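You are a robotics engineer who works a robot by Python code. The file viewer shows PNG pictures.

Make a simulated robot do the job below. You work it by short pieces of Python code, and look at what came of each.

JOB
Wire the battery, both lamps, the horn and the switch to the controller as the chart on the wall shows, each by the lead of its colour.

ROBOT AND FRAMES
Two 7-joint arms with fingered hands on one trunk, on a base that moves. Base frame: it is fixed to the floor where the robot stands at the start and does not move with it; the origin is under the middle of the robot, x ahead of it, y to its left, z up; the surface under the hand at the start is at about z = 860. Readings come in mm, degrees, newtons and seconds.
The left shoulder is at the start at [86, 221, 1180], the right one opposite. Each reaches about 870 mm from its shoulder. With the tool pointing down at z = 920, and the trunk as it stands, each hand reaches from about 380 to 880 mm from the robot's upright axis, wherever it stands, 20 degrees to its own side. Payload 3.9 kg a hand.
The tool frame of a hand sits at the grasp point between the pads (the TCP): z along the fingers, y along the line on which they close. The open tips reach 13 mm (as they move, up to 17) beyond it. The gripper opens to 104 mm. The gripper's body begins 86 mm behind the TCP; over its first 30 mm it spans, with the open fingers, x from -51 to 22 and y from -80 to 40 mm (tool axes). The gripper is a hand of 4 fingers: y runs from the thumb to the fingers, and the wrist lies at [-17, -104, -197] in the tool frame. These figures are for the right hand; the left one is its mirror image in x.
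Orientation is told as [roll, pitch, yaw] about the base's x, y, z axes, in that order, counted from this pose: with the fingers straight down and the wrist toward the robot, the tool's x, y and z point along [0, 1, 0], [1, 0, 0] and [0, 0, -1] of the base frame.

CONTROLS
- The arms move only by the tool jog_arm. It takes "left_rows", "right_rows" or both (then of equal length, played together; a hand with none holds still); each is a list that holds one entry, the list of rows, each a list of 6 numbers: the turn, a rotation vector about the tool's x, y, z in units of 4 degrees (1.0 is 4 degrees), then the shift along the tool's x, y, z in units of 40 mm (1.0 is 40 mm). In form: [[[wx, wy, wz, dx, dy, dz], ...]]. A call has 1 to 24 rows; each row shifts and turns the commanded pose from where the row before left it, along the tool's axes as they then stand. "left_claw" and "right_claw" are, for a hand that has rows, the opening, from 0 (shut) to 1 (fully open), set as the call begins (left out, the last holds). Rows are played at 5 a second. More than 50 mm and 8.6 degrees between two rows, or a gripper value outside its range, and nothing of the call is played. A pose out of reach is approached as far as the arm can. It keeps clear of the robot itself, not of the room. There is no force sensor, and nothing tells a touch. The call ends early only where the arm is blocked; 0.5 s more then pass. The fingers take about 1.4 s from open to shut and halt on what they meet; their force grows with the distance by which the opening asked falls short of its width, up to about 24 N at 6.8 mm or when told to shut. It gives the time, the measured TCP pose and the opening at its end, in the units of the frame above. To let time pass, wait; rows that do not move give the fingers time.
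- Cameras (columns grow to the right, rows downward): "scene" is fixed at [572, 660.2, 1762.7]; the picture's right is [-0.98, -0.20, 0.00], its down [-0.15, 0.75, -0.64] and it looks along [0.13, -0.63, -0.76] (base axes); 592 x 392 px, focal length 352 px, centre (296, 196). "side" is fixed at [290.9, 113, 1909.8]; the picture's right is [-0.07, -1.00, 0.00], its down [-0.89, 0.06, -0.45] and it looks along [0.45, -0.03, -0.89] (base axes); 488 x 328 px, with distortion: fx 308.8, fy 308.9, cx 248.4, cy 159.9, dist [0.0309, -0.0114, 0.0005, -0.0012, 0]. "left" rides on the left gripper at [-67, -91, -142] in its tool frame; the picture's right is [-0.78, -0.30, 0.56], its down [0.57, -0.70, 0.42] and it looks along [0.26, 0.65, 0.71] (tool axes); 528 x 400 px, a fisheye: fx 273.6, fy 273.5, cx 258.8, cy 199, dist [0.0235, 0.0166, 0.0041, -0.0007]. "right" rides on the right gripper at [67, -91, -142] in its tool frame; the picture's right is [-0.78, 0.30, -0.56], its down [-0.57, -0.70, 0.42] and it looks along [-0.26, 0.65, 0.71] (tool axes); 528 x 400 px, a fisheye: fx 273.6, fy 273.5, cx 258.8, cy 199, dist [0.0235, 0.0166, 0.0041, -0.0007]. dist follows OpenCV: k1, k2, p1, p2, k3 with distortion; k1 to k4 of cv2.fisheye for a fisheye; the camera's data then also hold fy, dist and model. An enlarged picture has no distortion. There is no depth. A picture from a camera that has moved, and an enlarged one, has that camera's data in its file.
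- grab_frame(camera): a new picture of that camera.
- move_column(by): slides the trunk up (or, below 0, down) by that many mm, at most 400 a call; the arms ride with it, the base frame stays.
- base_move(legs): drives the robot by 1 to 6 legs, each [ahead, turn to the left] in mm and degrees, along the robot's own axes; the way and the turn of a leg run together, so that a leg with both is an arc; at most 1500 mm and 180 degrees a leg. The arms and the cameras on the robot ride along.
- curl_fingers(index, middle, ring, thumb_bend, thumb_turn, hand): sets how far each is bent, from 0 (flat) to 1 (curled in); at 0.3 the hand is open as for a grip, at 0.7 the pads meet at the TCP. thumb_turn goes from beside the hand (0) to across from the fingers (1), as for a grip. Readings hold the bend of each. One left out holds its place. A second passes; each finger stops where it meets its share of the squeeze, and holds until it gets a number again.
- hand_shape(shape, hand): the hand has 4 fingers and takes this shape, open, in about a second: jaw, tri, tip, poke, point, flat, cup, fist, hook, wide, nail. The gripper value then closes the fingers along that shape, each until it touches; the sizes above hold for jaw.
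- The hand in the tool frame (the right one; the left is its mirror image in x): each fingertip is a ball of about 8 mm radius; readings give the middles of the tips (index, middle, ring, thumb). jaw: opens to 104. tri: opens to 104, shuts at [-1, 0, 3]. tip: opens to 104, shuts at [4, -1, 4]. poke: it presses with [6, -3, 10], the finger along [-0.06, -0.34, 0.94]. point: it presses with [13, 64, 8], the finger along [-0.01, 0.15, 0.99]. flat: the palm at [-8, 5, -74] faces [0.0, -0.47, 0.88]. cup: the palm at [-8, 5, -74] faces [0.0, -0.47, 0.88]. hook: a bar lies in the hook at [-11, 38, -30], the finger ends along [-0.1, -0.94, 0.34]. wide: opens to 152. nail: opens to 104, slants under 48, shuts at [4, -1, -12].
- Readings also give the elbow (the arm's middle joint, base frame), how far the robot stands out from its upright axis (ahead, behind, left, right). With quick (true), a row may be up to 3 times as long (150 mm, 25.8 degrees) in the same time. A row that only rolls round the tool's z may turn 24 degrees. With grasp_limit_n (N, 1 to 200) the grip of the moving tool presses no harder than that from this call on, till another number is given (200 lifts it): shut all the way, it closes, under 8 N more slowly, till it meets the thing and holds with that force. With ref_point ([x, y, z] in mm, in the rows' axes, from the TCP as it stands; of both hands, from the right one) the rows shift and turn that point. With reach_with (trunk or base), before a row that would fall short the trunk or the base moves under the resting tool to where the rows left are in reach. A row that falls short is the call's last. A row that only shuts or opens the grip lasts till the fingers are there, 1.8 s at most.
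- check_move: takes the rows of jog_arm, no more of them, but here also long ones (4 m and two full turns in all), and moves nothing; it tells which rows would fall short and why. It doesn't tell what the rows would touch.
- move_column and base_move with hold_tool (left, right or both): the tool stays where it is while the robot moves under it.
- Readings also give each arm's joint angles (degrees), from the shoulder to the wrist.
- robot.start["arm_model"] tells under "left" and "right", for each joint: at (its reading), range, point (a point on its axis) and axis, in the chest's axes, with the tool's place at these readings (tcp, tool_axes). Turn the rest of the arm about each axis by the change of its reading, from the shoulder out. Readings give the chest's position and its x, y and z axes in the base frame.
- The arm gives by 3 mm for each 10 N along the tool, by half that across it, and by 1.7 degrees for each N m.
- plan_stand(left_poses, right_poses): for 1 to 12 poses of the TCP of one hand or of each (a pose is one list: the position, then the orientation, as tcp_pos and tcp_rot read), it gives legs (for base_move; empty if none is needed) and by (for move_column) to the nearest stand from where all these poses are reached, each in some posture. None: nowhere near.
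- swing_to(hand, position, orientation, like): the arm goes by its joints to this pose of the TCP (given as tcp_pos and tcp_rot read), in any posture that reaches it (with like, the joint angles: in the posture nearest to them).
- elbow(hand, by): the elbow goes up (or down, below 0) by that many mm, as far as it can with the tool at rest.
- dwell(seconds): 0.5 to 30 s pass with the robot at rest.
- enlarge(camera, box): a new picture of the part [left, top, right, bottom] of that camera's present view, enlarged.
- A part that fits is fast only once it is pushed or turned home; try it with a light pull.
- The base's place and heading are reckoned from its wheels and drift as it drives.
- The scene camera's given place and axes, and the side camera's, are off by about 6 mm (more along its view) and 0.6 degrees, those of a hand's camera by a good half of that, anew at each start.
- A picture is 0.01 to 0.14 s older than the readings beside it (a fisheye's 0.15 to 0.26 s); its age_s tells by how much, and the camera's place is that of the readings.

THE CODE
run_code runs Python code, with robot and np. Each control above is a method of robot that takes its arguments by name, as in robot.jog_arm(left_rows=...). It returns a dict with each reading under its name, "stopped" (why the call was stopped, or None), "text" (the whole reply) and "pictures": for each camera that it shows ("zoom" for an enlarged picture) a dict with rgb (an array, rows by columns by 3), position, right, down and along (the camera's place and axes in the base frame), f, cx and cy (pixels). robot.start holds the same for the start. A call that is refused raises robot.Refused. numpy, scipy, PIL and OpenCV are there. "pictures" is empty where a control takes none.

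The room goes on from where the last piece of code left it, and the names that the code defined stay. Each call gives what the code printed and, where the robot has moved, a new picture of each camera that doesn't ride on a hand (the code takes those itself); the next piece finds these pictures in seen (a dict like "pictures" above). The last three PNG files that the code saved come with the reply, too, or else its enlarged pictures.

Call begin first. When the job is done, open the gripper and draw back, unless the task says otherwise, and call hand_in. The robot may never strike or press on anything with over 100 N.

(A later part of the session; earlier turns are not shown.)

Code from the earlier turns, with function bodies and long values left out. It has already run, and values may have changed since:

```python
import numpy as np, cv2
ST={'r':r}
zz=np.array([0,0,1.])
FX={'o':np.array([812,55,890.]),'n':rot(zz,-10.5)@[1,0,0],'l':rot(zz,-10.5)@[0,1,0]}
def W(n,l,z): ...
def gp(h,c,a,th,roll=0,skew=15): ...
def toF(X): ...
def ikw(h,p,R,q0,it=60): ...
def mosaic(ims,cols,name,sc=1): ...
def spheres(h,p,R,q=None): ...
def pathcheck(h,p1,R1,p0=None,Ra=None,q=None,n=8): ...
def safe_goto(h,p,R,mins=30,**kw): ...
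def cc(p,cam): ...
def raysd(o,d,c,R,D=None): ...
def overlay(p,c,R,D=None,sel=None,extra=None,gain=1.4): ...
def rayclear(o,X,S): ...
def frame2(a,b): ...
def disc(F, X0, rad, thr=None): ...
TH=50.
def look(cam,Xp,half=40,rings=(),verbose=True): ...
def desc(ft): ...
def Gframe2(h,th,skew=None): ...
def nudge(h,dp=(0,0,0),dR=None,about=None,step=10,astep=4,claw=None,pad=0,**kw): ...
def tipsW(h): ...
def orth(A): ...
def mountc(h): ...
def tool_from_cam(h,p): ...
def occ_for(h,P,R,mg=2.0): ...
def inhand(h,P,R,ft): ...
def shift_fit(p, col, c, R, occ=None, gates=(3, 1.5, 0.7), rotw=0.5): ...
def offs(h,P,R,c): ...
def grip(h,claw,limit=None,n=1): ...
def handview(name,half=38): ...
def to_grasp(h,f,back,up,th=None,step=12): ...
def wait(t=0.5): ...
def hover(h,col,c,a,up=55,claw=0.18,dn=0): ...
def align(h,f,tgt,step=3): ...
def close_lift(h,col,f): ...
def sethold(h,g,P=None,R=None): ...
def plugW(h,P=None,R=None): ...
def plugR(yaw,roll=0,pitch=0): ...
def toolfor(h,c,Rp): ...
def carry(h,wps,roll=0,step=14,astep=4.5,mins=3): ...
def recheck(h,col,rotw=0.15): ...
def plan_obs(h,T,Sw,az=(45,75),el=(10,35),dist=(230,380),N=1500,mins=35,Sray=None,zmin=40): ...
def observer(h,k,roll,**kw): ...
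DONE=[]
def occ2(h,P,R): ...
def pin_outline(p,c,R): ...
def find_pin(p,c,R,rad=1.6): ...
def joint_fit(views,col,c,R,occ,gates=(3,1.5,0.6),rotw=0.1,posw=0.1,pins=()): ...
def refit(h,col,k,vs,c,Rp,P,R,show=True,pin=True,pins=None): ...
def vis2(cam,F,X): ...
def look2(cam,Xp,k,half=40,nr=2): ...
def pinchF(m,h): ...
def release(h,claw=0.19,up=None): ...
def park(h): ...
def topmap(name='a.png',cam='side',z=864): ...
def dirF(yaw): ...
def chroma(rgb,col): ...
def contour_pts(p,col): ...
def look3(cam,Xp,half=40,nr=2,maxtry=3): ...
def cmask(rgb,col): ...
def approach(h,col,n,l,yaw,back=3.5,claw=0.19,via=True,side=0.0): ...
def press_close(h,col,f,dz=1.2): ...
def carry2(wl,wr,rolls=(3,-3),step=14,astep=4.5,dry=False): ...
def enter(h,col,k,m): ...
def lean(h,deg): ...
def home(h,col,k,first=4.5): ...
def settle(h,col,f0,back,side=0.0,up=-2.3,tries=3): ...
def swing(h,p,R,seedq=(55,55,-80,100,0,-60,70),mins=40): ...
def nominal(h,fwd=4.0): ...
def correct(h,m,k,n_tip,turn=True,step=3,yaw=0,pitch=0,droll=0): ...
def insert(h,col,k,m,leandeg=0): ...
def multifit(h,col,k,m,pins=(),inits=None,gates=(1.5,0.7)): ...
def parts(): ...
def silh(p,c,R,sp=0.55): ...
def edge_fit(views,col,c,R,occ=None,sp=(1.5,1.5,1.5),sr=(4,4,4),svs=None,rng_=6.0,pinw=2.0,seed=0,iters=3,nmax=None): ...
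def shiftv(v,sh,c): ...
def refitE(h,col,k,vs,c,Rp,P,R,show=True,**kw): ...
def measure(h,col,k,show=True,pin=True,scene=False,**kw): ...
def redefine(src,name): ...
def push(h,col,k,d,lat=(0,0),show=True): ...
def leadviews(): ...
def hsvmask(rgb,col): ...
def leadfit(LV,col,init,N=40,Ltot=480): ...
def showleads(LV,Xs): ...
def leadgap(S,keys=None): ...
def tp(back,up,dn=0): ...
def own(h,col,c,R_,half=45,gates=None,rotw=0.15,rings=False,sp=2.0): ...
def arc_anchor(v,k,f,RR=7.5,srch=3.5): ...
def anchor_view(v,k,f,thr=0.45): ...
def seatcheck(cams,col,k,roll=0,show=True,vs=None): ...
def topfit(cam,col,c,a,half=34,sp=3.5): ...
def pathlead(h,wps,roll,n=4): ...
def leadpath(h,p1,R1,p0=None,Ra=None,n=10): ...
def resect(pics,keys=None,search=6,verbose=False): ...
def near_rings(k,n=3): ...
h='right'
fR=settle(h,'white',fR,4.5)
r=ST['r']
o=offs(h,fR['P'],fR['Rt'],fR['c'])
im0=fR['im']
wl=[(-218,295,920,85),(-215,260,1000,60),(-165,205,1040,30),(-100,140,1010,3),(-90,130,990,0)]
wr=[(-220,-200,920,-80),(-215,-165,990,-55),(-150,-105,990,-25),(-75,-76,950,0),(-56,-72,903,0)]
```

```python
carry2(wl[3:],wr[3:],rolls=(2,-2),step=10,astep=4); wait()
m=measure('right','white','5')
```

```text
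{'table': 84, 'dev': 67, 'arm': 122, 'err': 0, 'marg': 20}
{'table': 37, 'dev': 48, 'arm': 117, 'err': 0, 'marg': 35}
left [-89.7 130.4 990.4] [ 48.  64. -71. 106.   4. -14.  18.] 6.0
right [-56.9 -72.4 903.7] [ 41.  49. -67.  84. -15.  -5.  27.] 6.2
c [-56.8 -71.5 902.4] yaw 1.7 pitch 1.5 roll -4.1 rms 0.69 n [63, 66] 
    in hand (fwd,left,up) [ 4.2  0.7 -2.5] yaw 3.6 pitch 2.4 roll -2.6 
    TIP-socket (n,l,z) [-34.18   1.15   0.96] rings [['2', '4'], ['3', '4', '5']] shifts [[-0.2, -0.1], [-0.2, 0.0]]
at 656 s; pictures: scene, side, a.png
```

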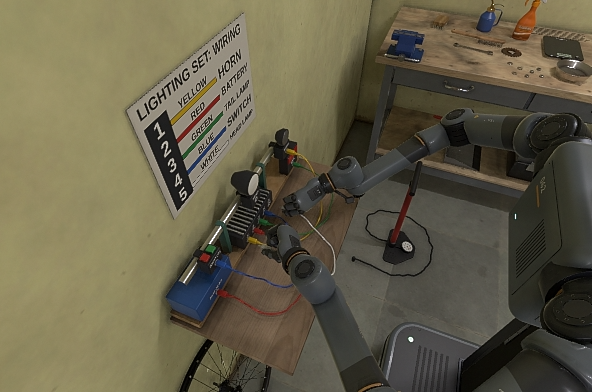

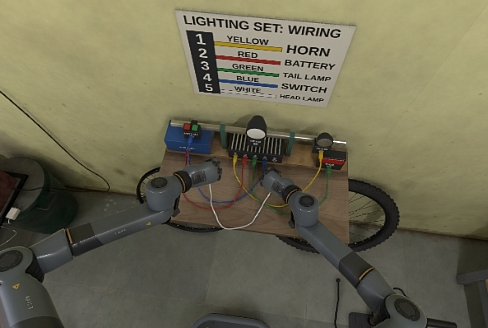

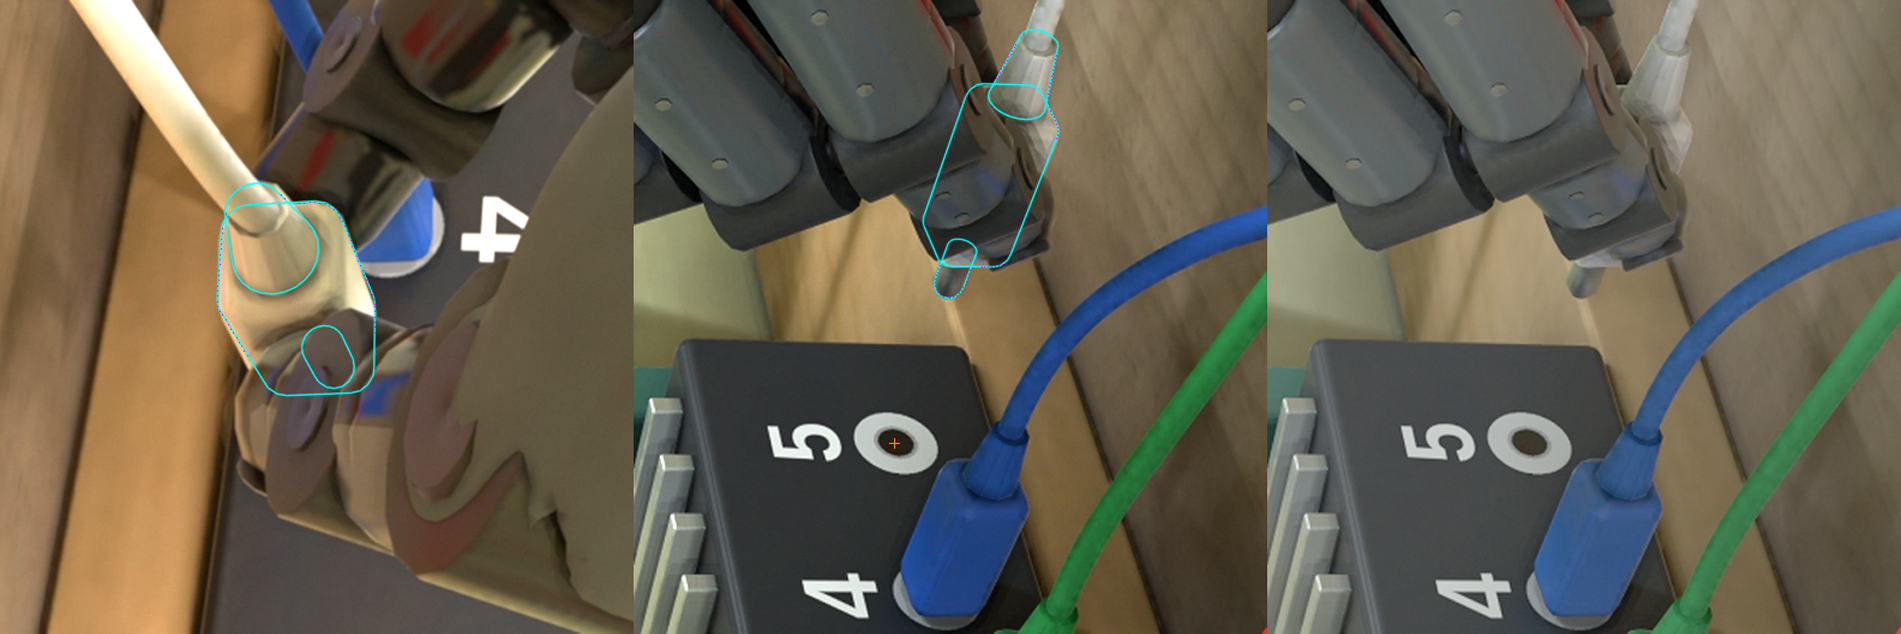

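```python
correct('right',m,'5',-18,pitch=0.5,yaw=0); wait(); m=measure('right','white','5',show=False)
correct('right',m,'5',-6,step=2,pitch=0.5,yaw=0); wait(); m=measure('right','white','5')
```

```text
c [-39.6 -72.  902.4] yaw -0.8 pitch 0.1 roll -2.6 rms 0.74 n [64, 68] 
    in hand (fwd,left,up) [ 2.4 -0.2 -2.7] yaw 2.5 pitch 1.7 roll -0.8 
    TIP-socket (n,l,z) [-16.91  -0.32   0.44] rings [['2', 'sw'], ['4', '5']] shifts [[-0.0, 0.0], [-0.0, 0.0]]
c [-28.8 -72.7 901.7] yaw 0.3 pitch 0.5 roll -2.1 rms 0.75 n [63, 63] 
    in hand (fwd,left,up) [ 4.4  1.  -3. ] yaw 3.2 pitch 2.0 roll -0.3 
    TIP-socket (n,l,z) [-6.13 -0.65 -0.11] rings [['2', '3'], ['4', '5']] shifts [[-0.1, -0.0], [-0.1, 0.0]]
at 661 s; pictures: scene, side, a.png
```

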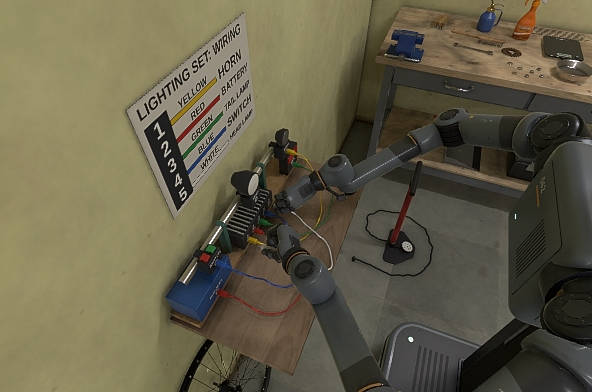

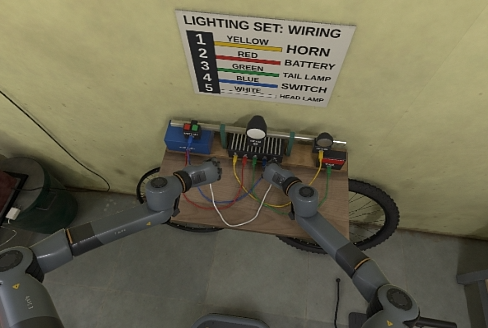

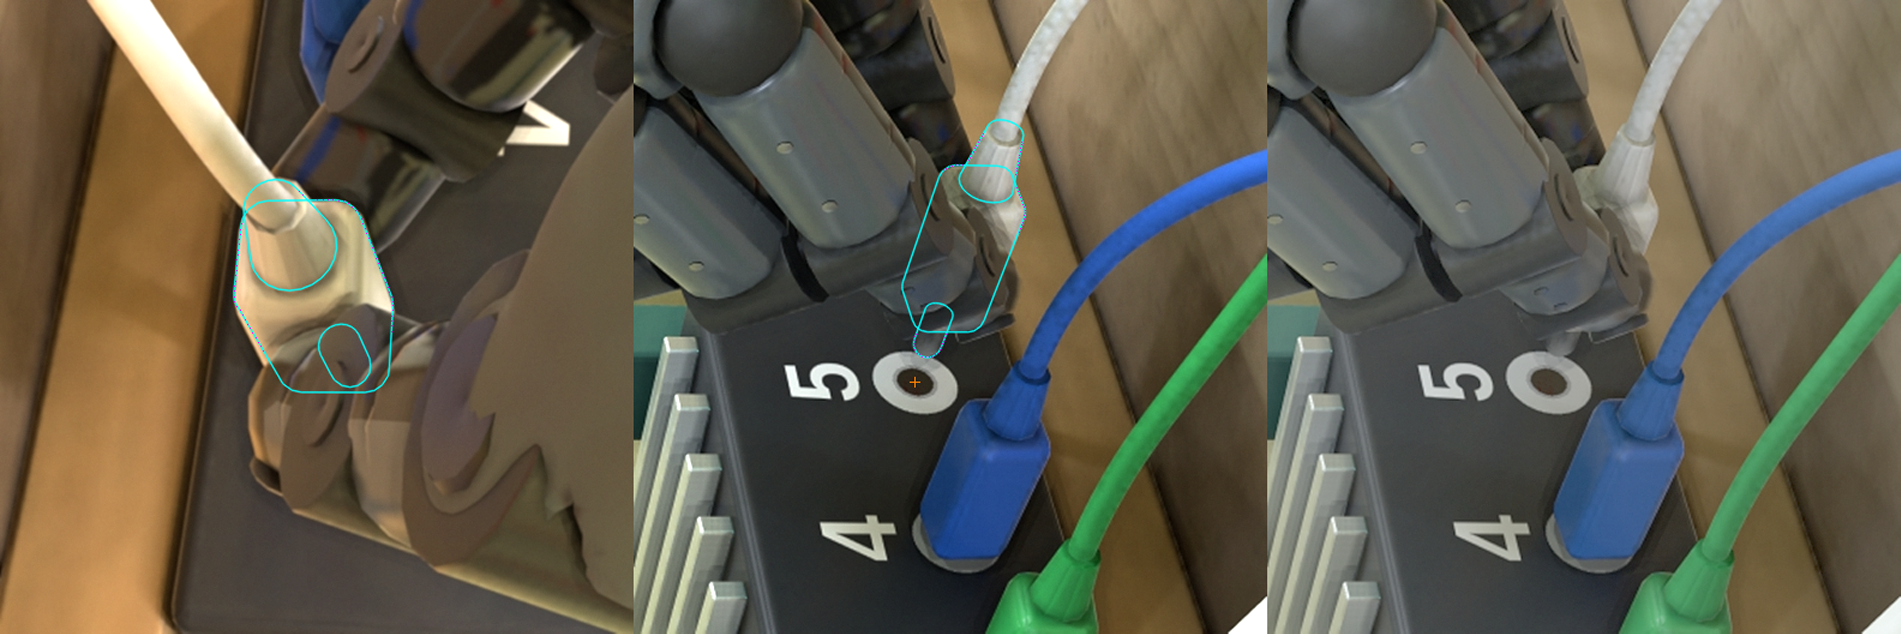

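```python
m=enter('right','white','5',m)
if abs(m['tip'][1])<1.4 and abs(m['tip'][2])<1.3 and m['tip'][0]>1: m=push('right','white','5',6,lat=(0,-0.5))
```

```text
c [-20.9 -72.5 903.2] yaw 3.3 pitch -3.4 roll -4.2 rms 0.64 n [64, 60] 
    in hand (fwd,left,up) [ 2.  -0.5 -1.8] yaw 6.4 pitch -1.8 roll -2.4 
    TIP-socket (n,l,z) [ 1.68  0.78 -0.1 ] rings [['2', '3'], ['2', '3', '4']] shifts [[-0.0, -0.0], [-0.1, 0.0]]
pinch [-22.78 -71.81 905.02]
c [-18.5 -71.9 903.2] yaw 1.0 pitch -3.5 roll -2.9 rms 0.63 n [59, 50] 
    in hand (fwd,left,up) [ 2.1 -0.1 -2. ] yaw 4.0 pitch -2.0 roll -1.2 
    TIP-socket (n,l,z) [ 4.11  0.47 -0.19] rings [['2', '3'], ['2', '3', '4']] shifts [[-0.0, -0.1], [-0.0, 0.1]]
6 pinch [-20.53 -71.68 905.25] [7.6, 9.0, 4.7] [-0.8, -11.7, 1.7]
at 666 s; pictures: scene, side, a.png
```

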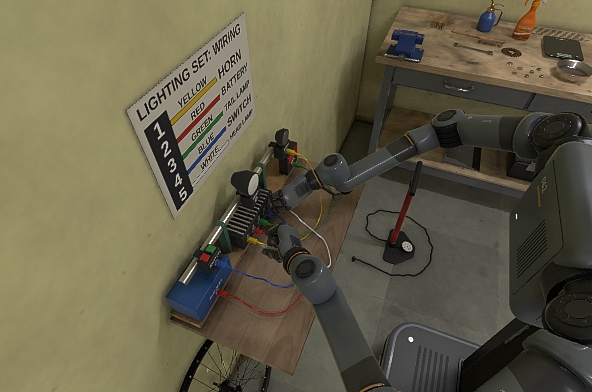

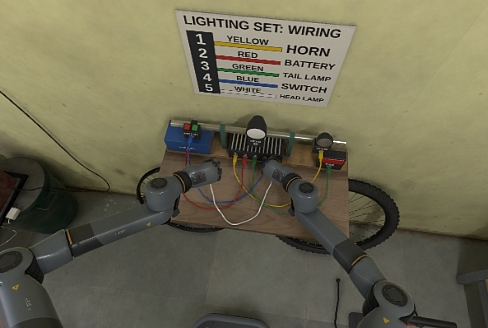

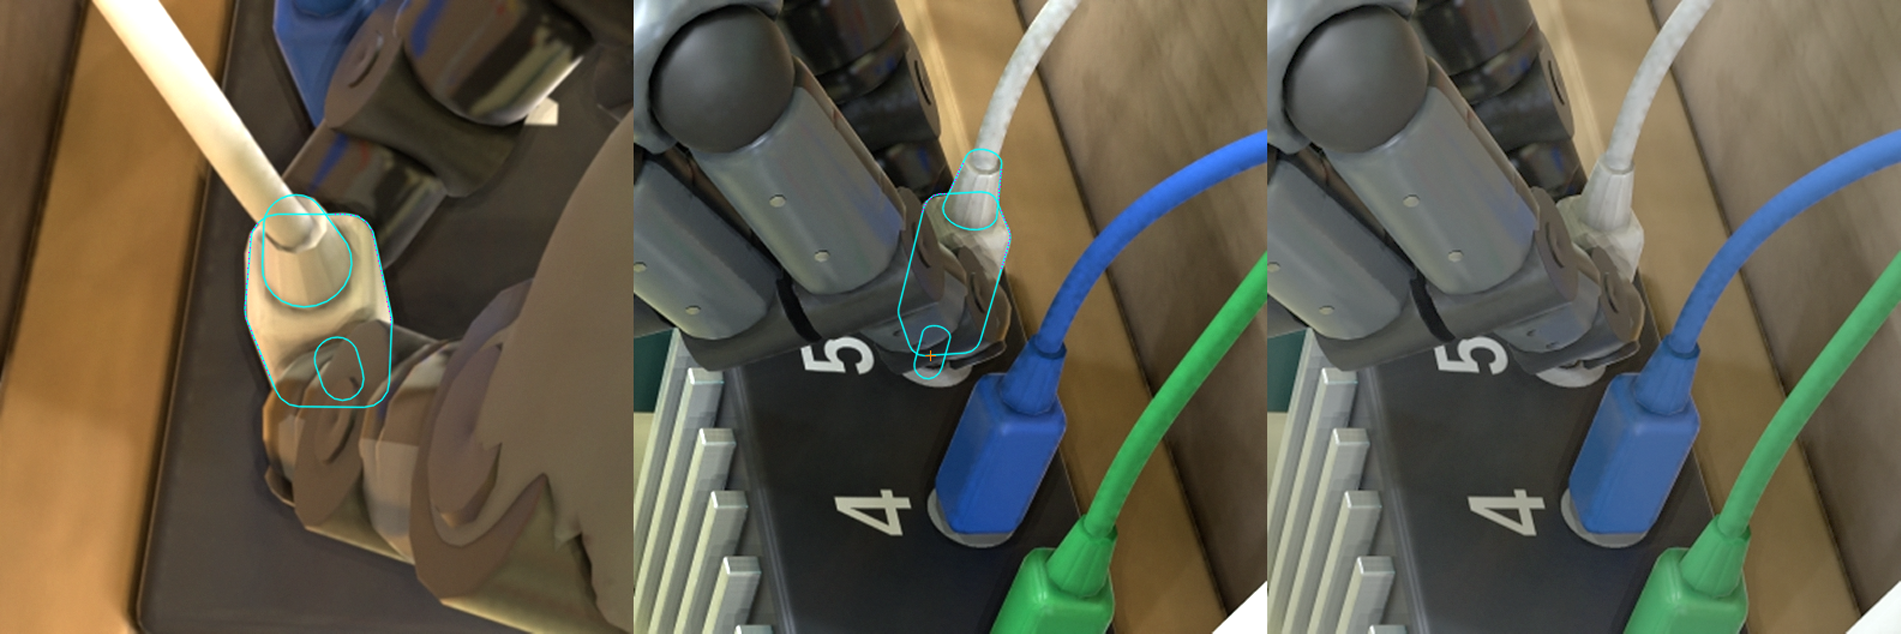

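```python
nudge('right',-zz*1.2,step=1,pad=1)
m=home('right','white','5')
```

```text
c [-14.  -71.2 902.4] yaw -0.5 pitch -1.5 roll -1.9 rms 0.62 n [62, 55] 
    in hand (fwd,left,up) [ 1.1 -0.4 -2.4] yaw 2.2 pitch -0.0 roll -0.2 
    TIP-socket (n,l,z) [ 8.64  0.51 -0.15] rings [['2', '3'], ['2', '3', '4']] shifts [[-0.1, -0.1], [-0.0, 0.1]]
4.5 pinch [-15.06 -70.77 904.85] [7.6, 9.0, 4.7] [0.8, -12.6, 1.8]
c [-13.8 -71.4 902.2] yaw -0.2 pitch -0.9 roll -1.7 rms 0.64 n [61, 56] 
    in hand (fwd,left,up) [ 0.9 -0.4 -2.5] yaw 2.5 pitch 0.7 roll 0.0 
    TIP-socket (n,l,z) [ 8.84  0.52 -0.14] rings [['2', '3'], ['2', '3', '4']] shifts [[-0.0, -0.1], [-0.0, 0.1]]
2.5 pinch [-14.6  -70.88 904.67] [7.6, 9.0, 4.7] [0.8, -12.6, 1.8]
c [-13.9 -72.1 901.3] yaw 1.2 pitch 1.2 roll -4.8 rms 0.60 n [63, 50] 
    in hand (fwd,left,up) [ 3.1  0.2 -1.7] yaw 4.0 pitch 2.6 roll -3.1 
    TIP-socket (n,l,z) [ 8.7   0.37 -0.21] rings [['2', '3'], ['2', '3', '4']] shifts [[-0.1, -0.1], [-0.1, 0.1]]
-10 pinch [-16.97 -72.1  903.05] [7.8, 9.9, 4.3] [-0.9, -12.2, 3.0]
c [-13.1 -72.4 901.4] yaw 2.0 pitch 1.9 roll -4.5 rms 0.71 n [35, 50] 
    in hand (fwd,left,up) [ 2.8 -0.4 -2.3] yaw 4.7 pitch 3.5 roll -2.9 
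    TIP-socket (n,l,z) [9.53 0.37 0.14] rings [['2', '3'], ['2', '3', '4']] shifts [[0.0, -0.0], [-0.0, 0.0]]
8 pinch [-15.8  -71.79 903.74] [8.0, 8.0, 3.3] [-0.2, -12.1, 2.7]
at 675 s; pictures: scene, side, a.png
```

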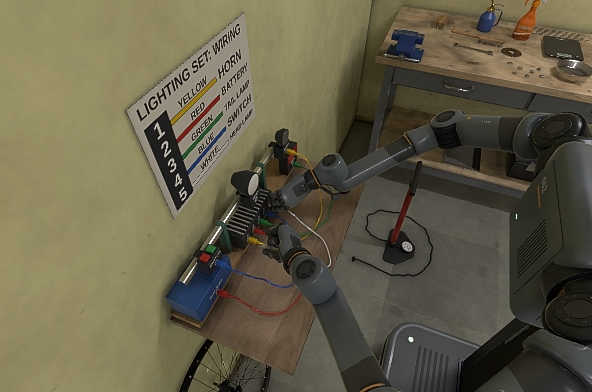

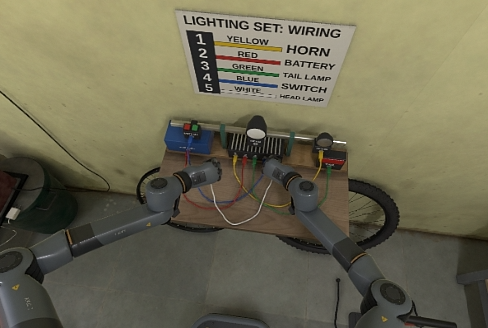

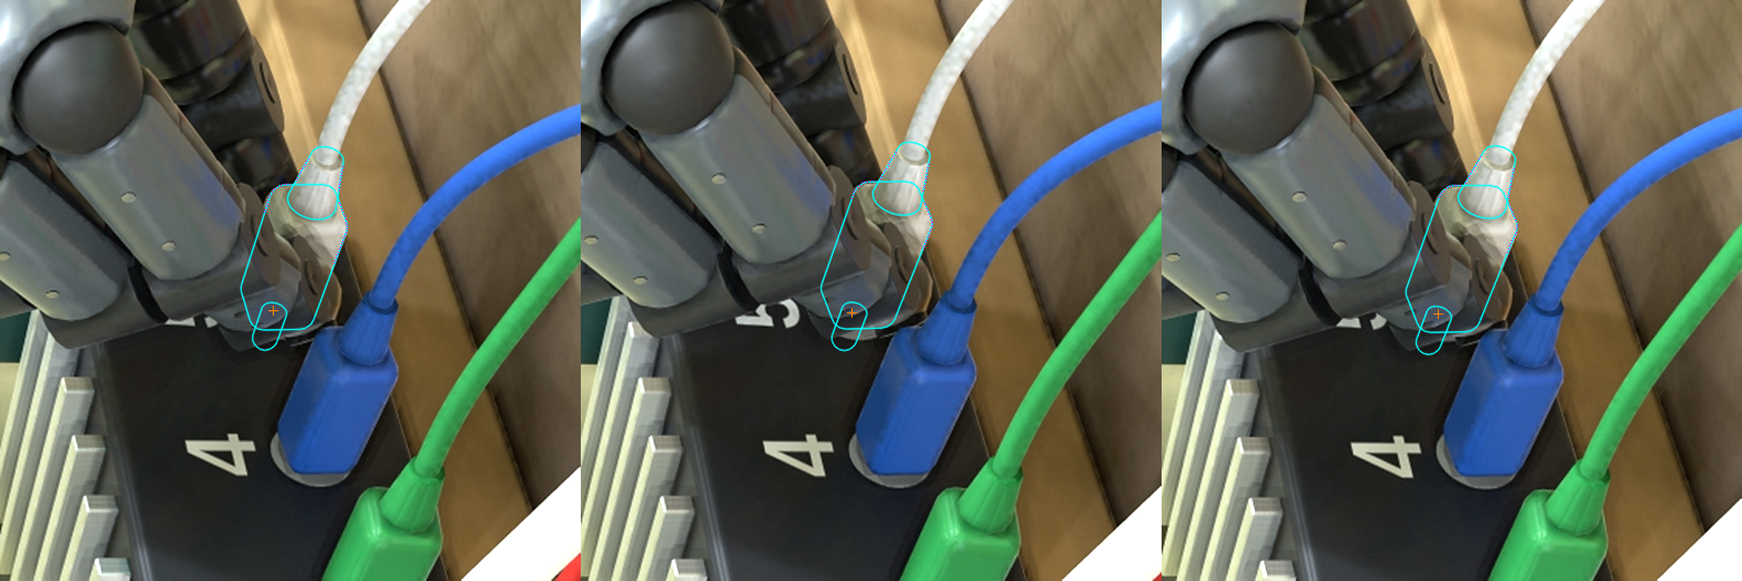

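```python
nudge('right',-FX['n']*4.5,step=2); release('right',claw=0.16); DONE.append('5')
f=seatcheck(['left','right'],'white','5',roll=-3); print(ST['r']['left_finger_gap'])
```

```text
grip gap 16.9 [8.1, 14.5, 3.7] [-0.9, -17.1, 3.3] [0.65, 1.0, 1.0, 0.64, 1.0]
5 white c [-13.9 -72.  901.7] yaw -0.4 pitch 1.8 roll -9.0 rms 0.57 n [130, 105] TIP [ 8.79 -0.22  0.43] [['4', '5'], ['3', '4', '5']] [[-0.2, 0.1], [-0.1, 0.0]]
5.0
at 681 s; pictures: scene, side, a.png
```

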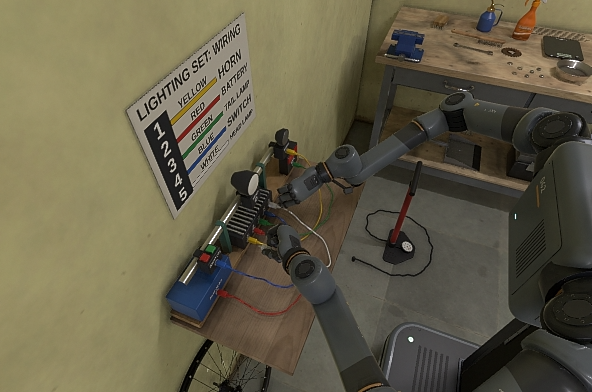

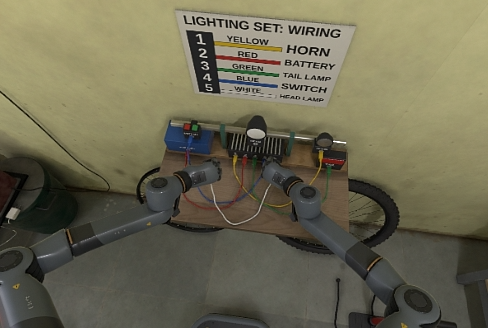

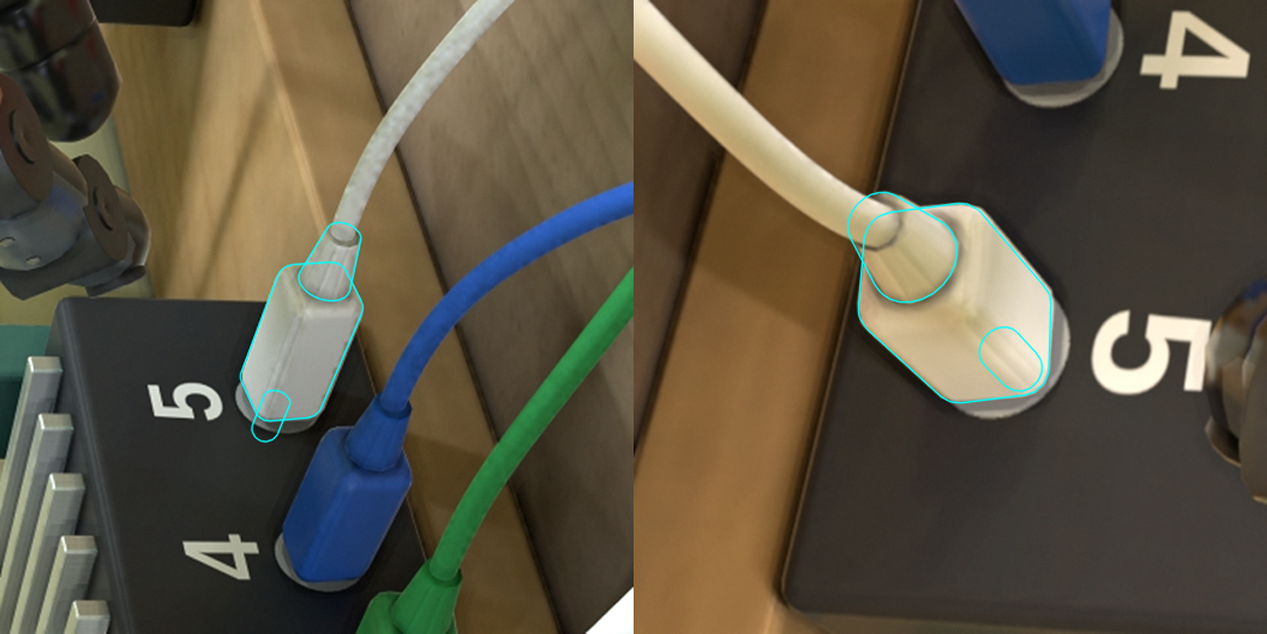

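```python
p1=gp('right',W(-85,-90,1075),dirF(0),TH); print(pathcheck('right',*p1),leadpath('right',*p1))
safe_goto('right',*p1,mins=20,step=15)
p2=gp('right',W(-85,-215,1075),dirF(0),TH); print(pathcheck('right',*p2),leadpath('right',*p2))
safe_goto('right',*p2,mins=20)
wps=[(-75,60,1005,0),(-58,0,1007,0)]; pathlead('left',wps,3)
carry('left',wps,roll=3,step=10); wait()
m=measure('left','white','head')
```

```text
({'table': 94, 'dev': 42, 'wall': 130, 'arm': 106, 'err': 0, 'marg': 36}, array([ 64.8 ,  74.22, -82.24, 108.12,   0.26,  -7.05,  34.4 ])) {'red': 93, 'green': 67, 'blue': 51, 'yellow': 66}
right err [ 0.9 -1.1  0.4] 0.11 q [ 65.  74. -82. 108.   0.  -7.  34.] elbow [ 252. -270. 1268.]
({'table': 206, 'dev': 73, 'wall': 161, 'arm': 151, 'err': 0, 'marg': 36}, array([ 51.84,  85.93, -71.76, 102.97,   0.49,  10.78,  30.86])) {'red': 205, 'green': 171, 'blue': 175, 'yellow': 68}
right err [ 0.7 -1.7 -0.9] 0.43 q [ 51.  86. -71. 103.   2.  11.  30.] elbow [ 187. -292. 1275.]
(-75, 60, 1005, 0) {'red': 99, 'green': 107, 'blue': 61, 'yellow': 96, 'table': 128, 'dev': 68, 'wall': 156, 'arm': 187, 'marg': 39, '-err': 0} [ 57.  54. -76. 102.   8. -23.  17.]
(-58, 0, 1007, 0) {'red': 101, 'green': 100, 'blue': 100, 'yellow': 102, 'table': 140, 'dev': 51, 'wall': 139, 'arm': 126, 'marg': 43, '-err': 0} [ 61.  43. -77.  95.  10. -27.  16.]
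carried [ -60.     1.5 1006.7] q [ 61.  44. -78.  95.   8. -26.  18.] gap 5.0
c [ -61.2    0.9 1007.2] yaw -1.5 pitch 1.8 roll 5.4 rms 0.57 n [59, 73] 
    in hand (fwd,left,up) [ 2.9  1.7 -2.6] yaw -4.1 pitch 3.1 roll 2.5 
    TIP-socket (n,l,z) [-38.56   0.38   2.85] rings [['2', '3', '4'], ['1', '2', '3', '4', '5', 'head']] shifts [[0.1, -0.0], [0.1, 0.0]]
at 689 s; pictures: scene, side, a.png
```

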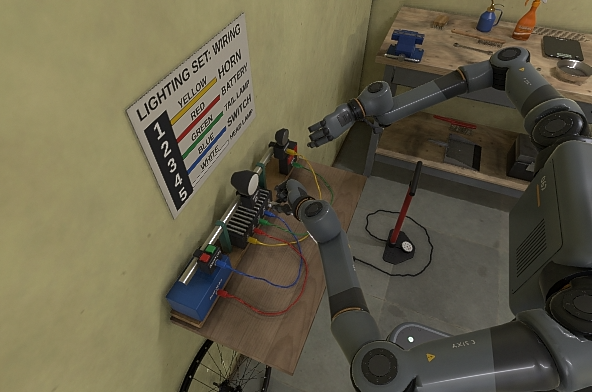

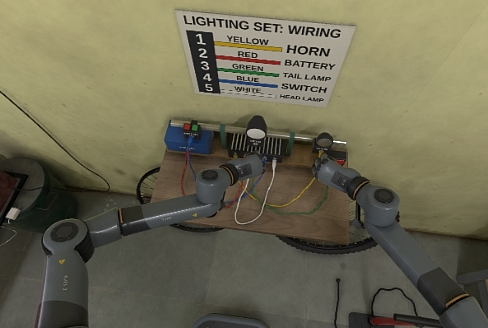

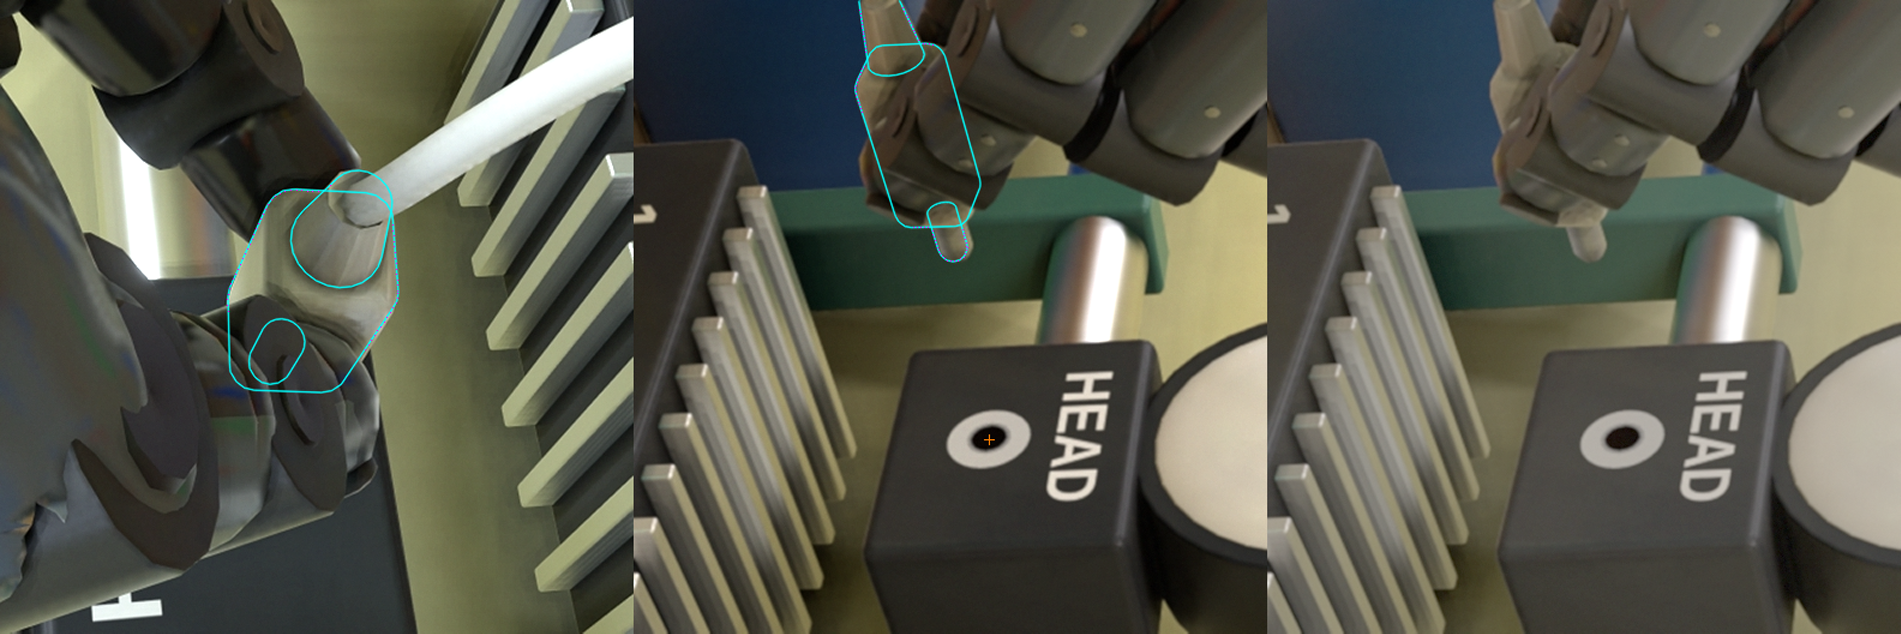

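```python
sethold('left',m); q=np.array(ST['r']['left_joint angles'])
p,R=toolfor('left',W(-13.4,0,1005),plugR(0,4,2)); q2,e,mg,_=ikw('left',p,R,q); S=spheres('left',p,R,q2)
F=np.array([np.r_[toF(s[:3]),s[3]] for s in S]); print(F[F[:,0]+F[:,3]>-14].round(1))
correct('left',m,'head',-18,pitch=2,yaw=0); wait(); m=measure('left','white','head',show=False)
correct('left',m,'head',-6,step=2,pitch=2,yaw=0); wait(); m=measure('left','white','head')
```

```text
[[ -14.3  -23.3 1007.9    8. ]
 [ -20.8  -31.6 1015.3    9. ]
 [ -18.3   19.4 1007.     8. ]
 [ -19.6   -7.  1063.6    9. ]]
c [ -40.5    0.3 1004.9] yaw -0.5 pitch 3.6 roll 9.5 rms 0.62 n [58, 72] 
    in hand (fwd,left,up) [ 3.1  1.7 -2.5] yaw -4.5 pitch 4.7 roll 6.4 
    TIP-socket (n,l,z) [-17.94   0.24   1.34] rings [['3', '4'], ['1', '2', '3', '4', '5', 'head']] shifts [[-0.0, 0.0], [-0.0, 0.0]]
c [ -28.5   -0.2 1003.9] yaw -0.6 pitch 1.8 roll 9.4 rms 0.68 n [58, 74] 
    in hand (fwd,left,up) [ 3.3  1.6 -2.6] yaw -4.8 pitch 4.5 roll 6.4 
    TIP-socket (n,l,z) [-5.83 -0.37 -0.39] rings [['3', '4', '5'], ['1', '2', '3', '4', '5', 'head']] shifts [[-0.0, 0.0], [-0.0, 0.0]]
at 694 s; pictures: scene, side, a.png
```

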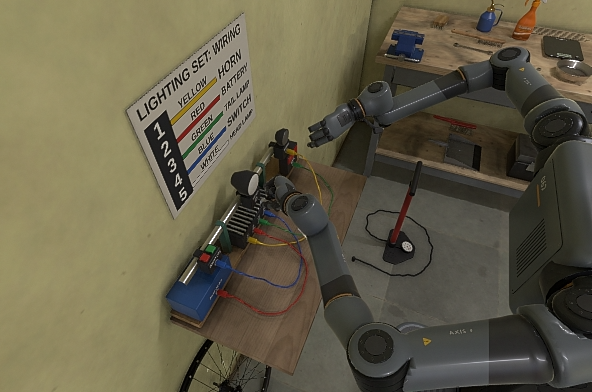

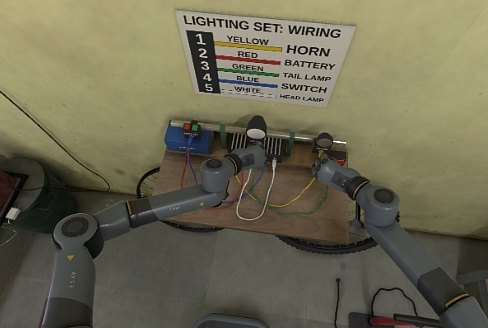

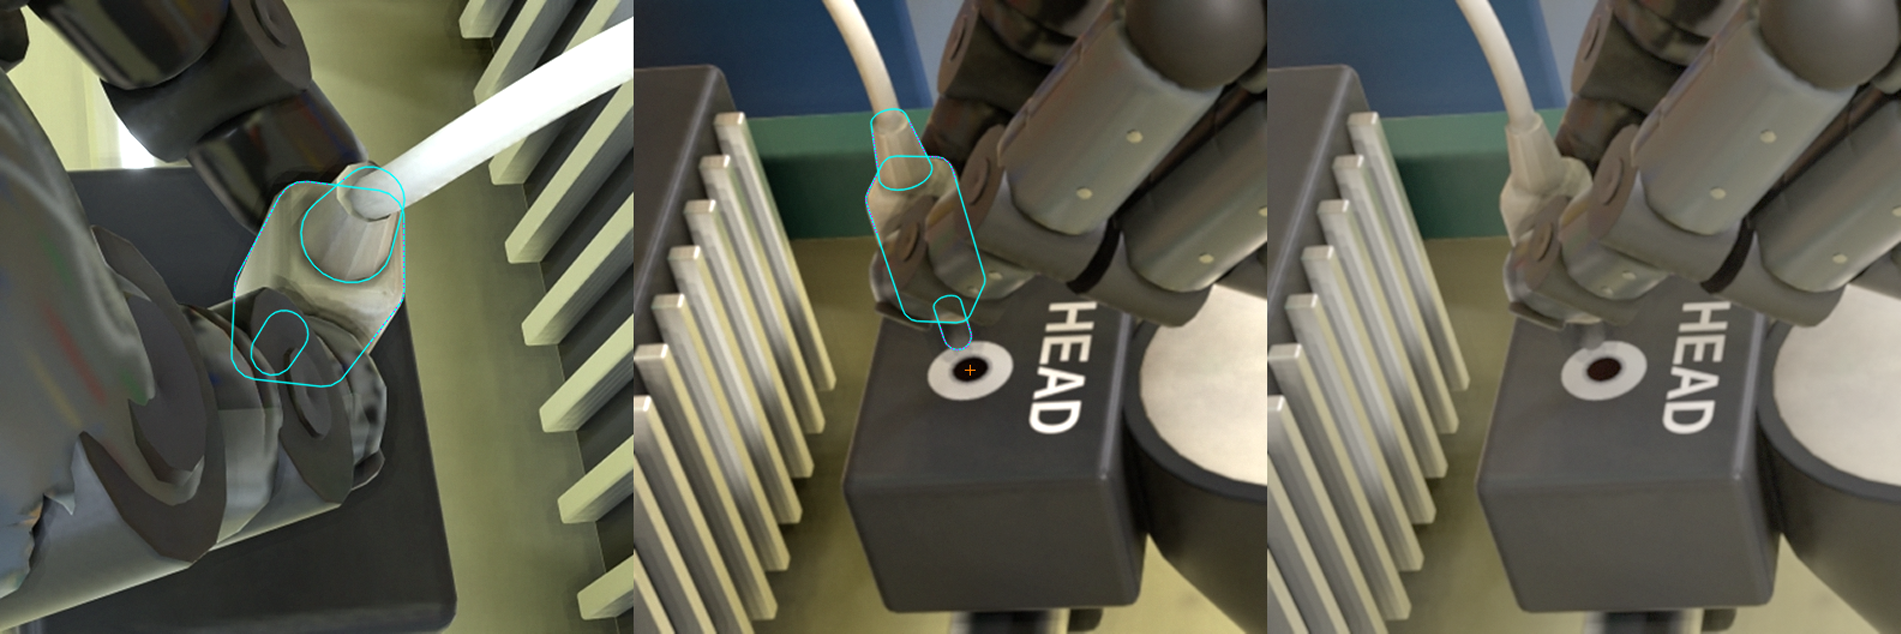

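```python
m=enter('left','white','head',m)
if abs(m['tip'][1])<1.4 and abs(m['tip'][2])<1.3 and m['tip'][0]>1:
    lean('left',2.5); m=push('left','white','head',6,lat=(0,-0.3))
```

```text
c [ -20.9    0.7 1005.8] yaw -3.9 pitch -2.1 roll 11.4 rms 0.59 n [61, 66] 
    in hand (fwd,left,up) [ 2.8  1.8 -1.6] yaw -8.6 pitch 0.9 roll 8.7 
    TIP-socket (n,l,z) [ 1.7  -0.71 -0.03] rings [['3', '4', '5'], ['1', '2', '3', '4', '5']] shifts [[-0.1, 0.0], [-0.1, 0.0]]
pinch [ -23.45   -1.41 1007.45]
c [ -18.5   -0.3 1005.7] yaw -0.5 pitch -2.2 roll 10.0 rms 0.59 n [57, 62] 
    in hand (fwd,left,up) [ 0.8  2.6 -2. ] yaw -5.3 pitch -1.5 roll 7.1 
    TIP-socket (n,l,z) [ 4.09 -0.36 -0.18] rings [['3', '4'], ['1', '2', '3', '4', '5']] shifts [[-0.1, -0.0], [-0.1, 0.1]]
6 pinch [ -19.15   -2.97 1007.58] [-7.5, 8.3, 4.3] [2.5, -13.0, 2.3]
at 699 s; pictures: scene, side, a.png
```

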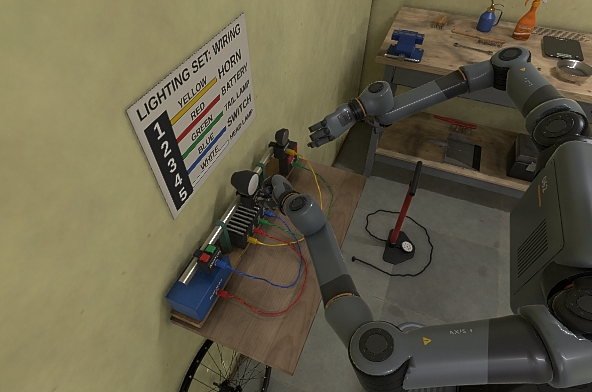

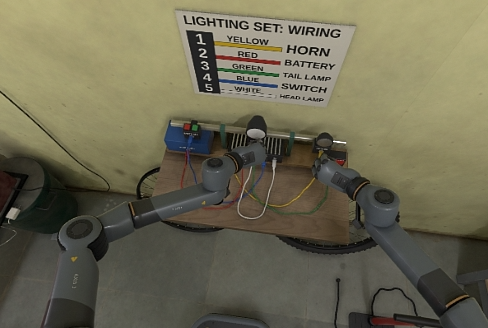

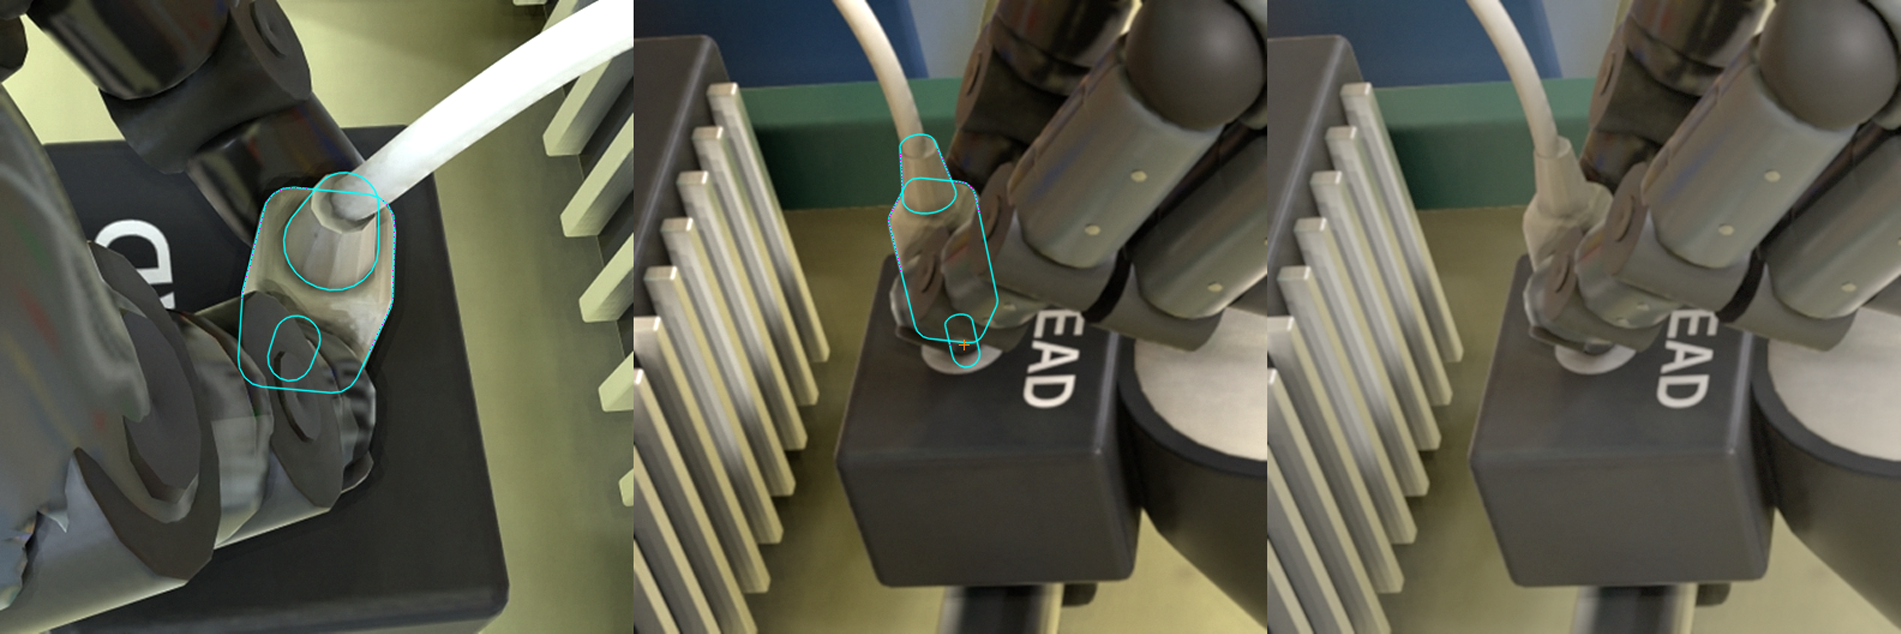

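```python
nudge('left',-zz*0.8+FX['l']*0.5,step=1,pad=1)
m=home('left','white','head')
```

```text
c [ -14.5   -1.2 1004.8] yaw 1.9 pitch 0.5 roll 5.8 rms 0.57 n [60, 61] 
    in hand (fwd,left,up) [ 1.   2.  -2.7] yaw -2.7 pitch 0.9 roll 2.8 
    TIP-socket (n,l,z) [ 8.18 -0.37  0.01] rings [['3', '4', '5'], ['1', '2', '3', '4', '5']] shifts [[-0.1, -0.0], [-0.1, 0.1]]
4.5 pinch [ -15.22   -3.46 1007.42] [-7.5, 8.3, 4.3] [-0.3, -13.3, 3.1]
c [ -14.    -0.5 1004.9] yaw 0.6 pitch -0.3 roll 5.7 rms 0.58 n [64, 60] 
    in hand (fwd,left,up) [ 0.9  2.2 -2.5] yaw -3.8 pitch 0.3 roll 2.8 
    TIP-socket (n,l,z) [ 8.61 -0.19 -0.2 ] rings [['3', '4', '5'], ['1', '2', '3', '4', '5']] shifts [[-0.1, 0.0], [-0.1, 0.1]]
2.5 pinch [ -14.75   -2.97 1007.35] [-7.5, 8.3, 4.3] [1.2, -13.3, 2.3]
c [ -13.9    0.1 1003.6] yaw -1.3 pitch 3.1 roll 7.7 rms 0.62 n [60, 53] 
    in hand (fwd,left,up) [ 2.5  1.4 -1.6] yaw -5.9 pitch 3.5 roll 4.8 
    TIP-socket (n,l,z) [ 8.67 -0.29 -0.21] rings [['3', '4', '5'], ['1', '2', '3', '4', '5']] shifts [[0.0, -0.0], [0.0, 0.1]]
-10 pinch [ -16.29   -1.58 1005.16] [-7.9, 8.7, 4.9] [2.3, -12.3, 2.3]
c [ -14.2   -0.3 1004.2] yaw -0.6 pitch 2.1 roll 6.3 rms 0.54 n [61, 64] 
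    in hand (fwd,left,up) [ 1.7  2.1 -2.4] yaw -5.2 pitch 2.6 roll 3.3 
    TIP-socket (n,l,z) [ 8.47 -0.39  0.04] rings [['3', '4', '5'], ['1', '2', '3', '4', '5']] shifts [[-0.2, 0.0], [-0.2, 0.0]]
8 pinch [ -15.64   -2.6  1006.58] [-6.7, 8.5, 3.7] [1.1, -13.7, 2.9]
at 708 s; pictures: scene, side, a.png
```

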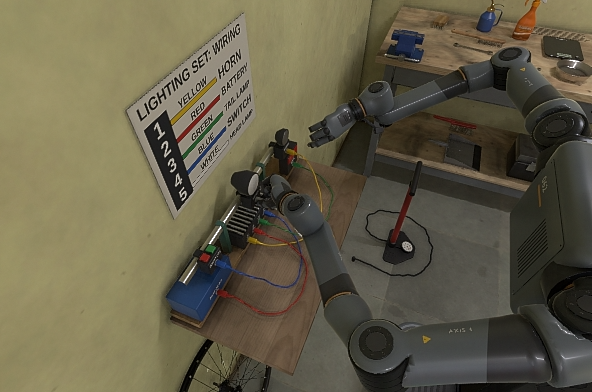

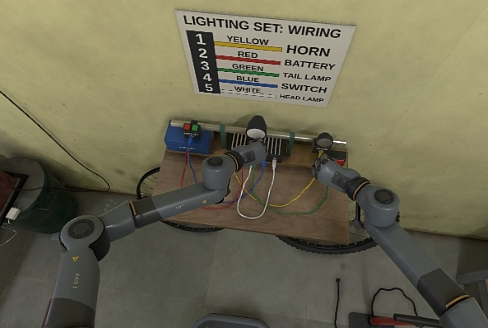

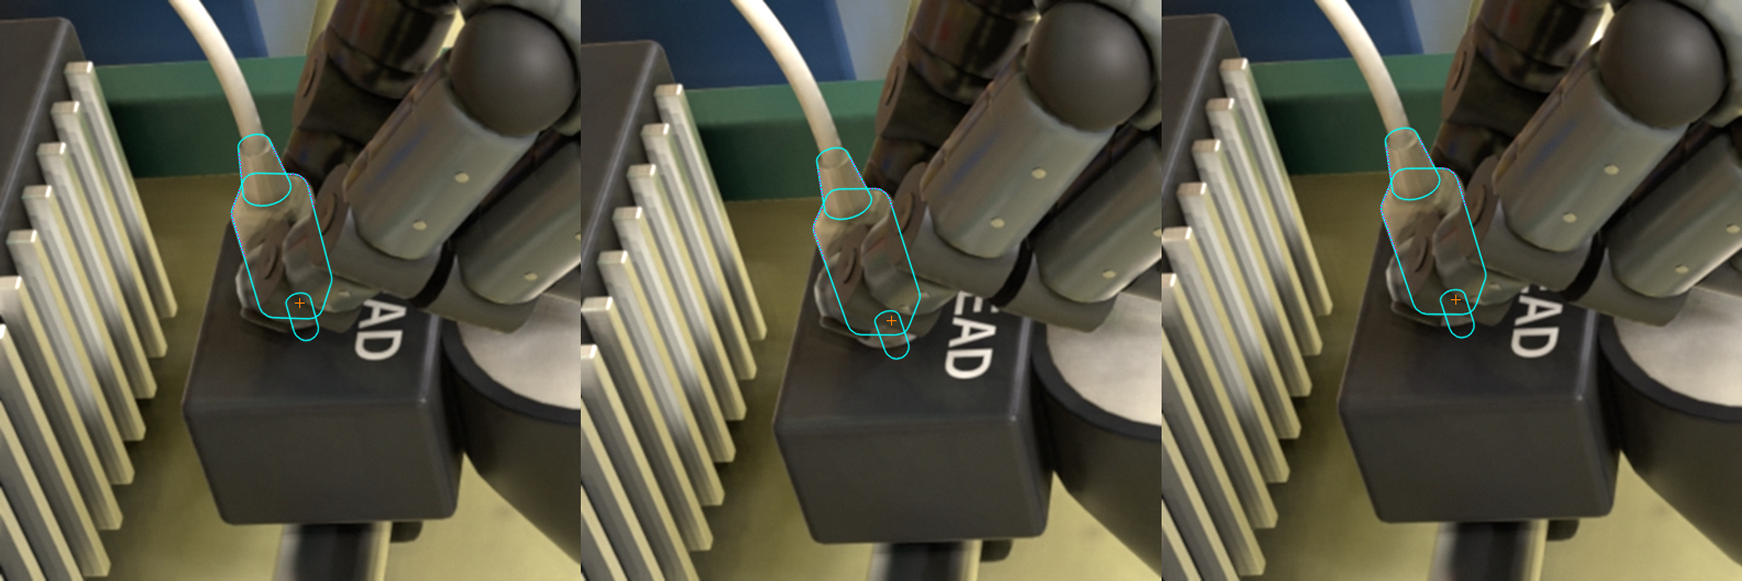

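```python
nudge('left',-FX['n']*4.5,step=2); release('left',claw=0.19); DONE.append('head')
f=seatcheck(['left','right'],'white','head',roll=6)
```

```text
grip gap 18.8 [-8.5, 17.1, 5.2] [0.4, -19.0, 3.1] [0.62, 0.93, 0.95, 0.62, 1.0]
head white c [ -14.4    0.3 1004.5] yaw -0.1 pitch 3.2 roll 9.8 rms 0.61 n [105, 132] TIP [8.18 0.33 0.7 ] [['2', '3', 'head'], ['1', '2', '3', '4', '5', 'head']] [[0.0, 0.0], [0.2, 0.1]]
at 714 s; pictures: scene, side, a.png
```

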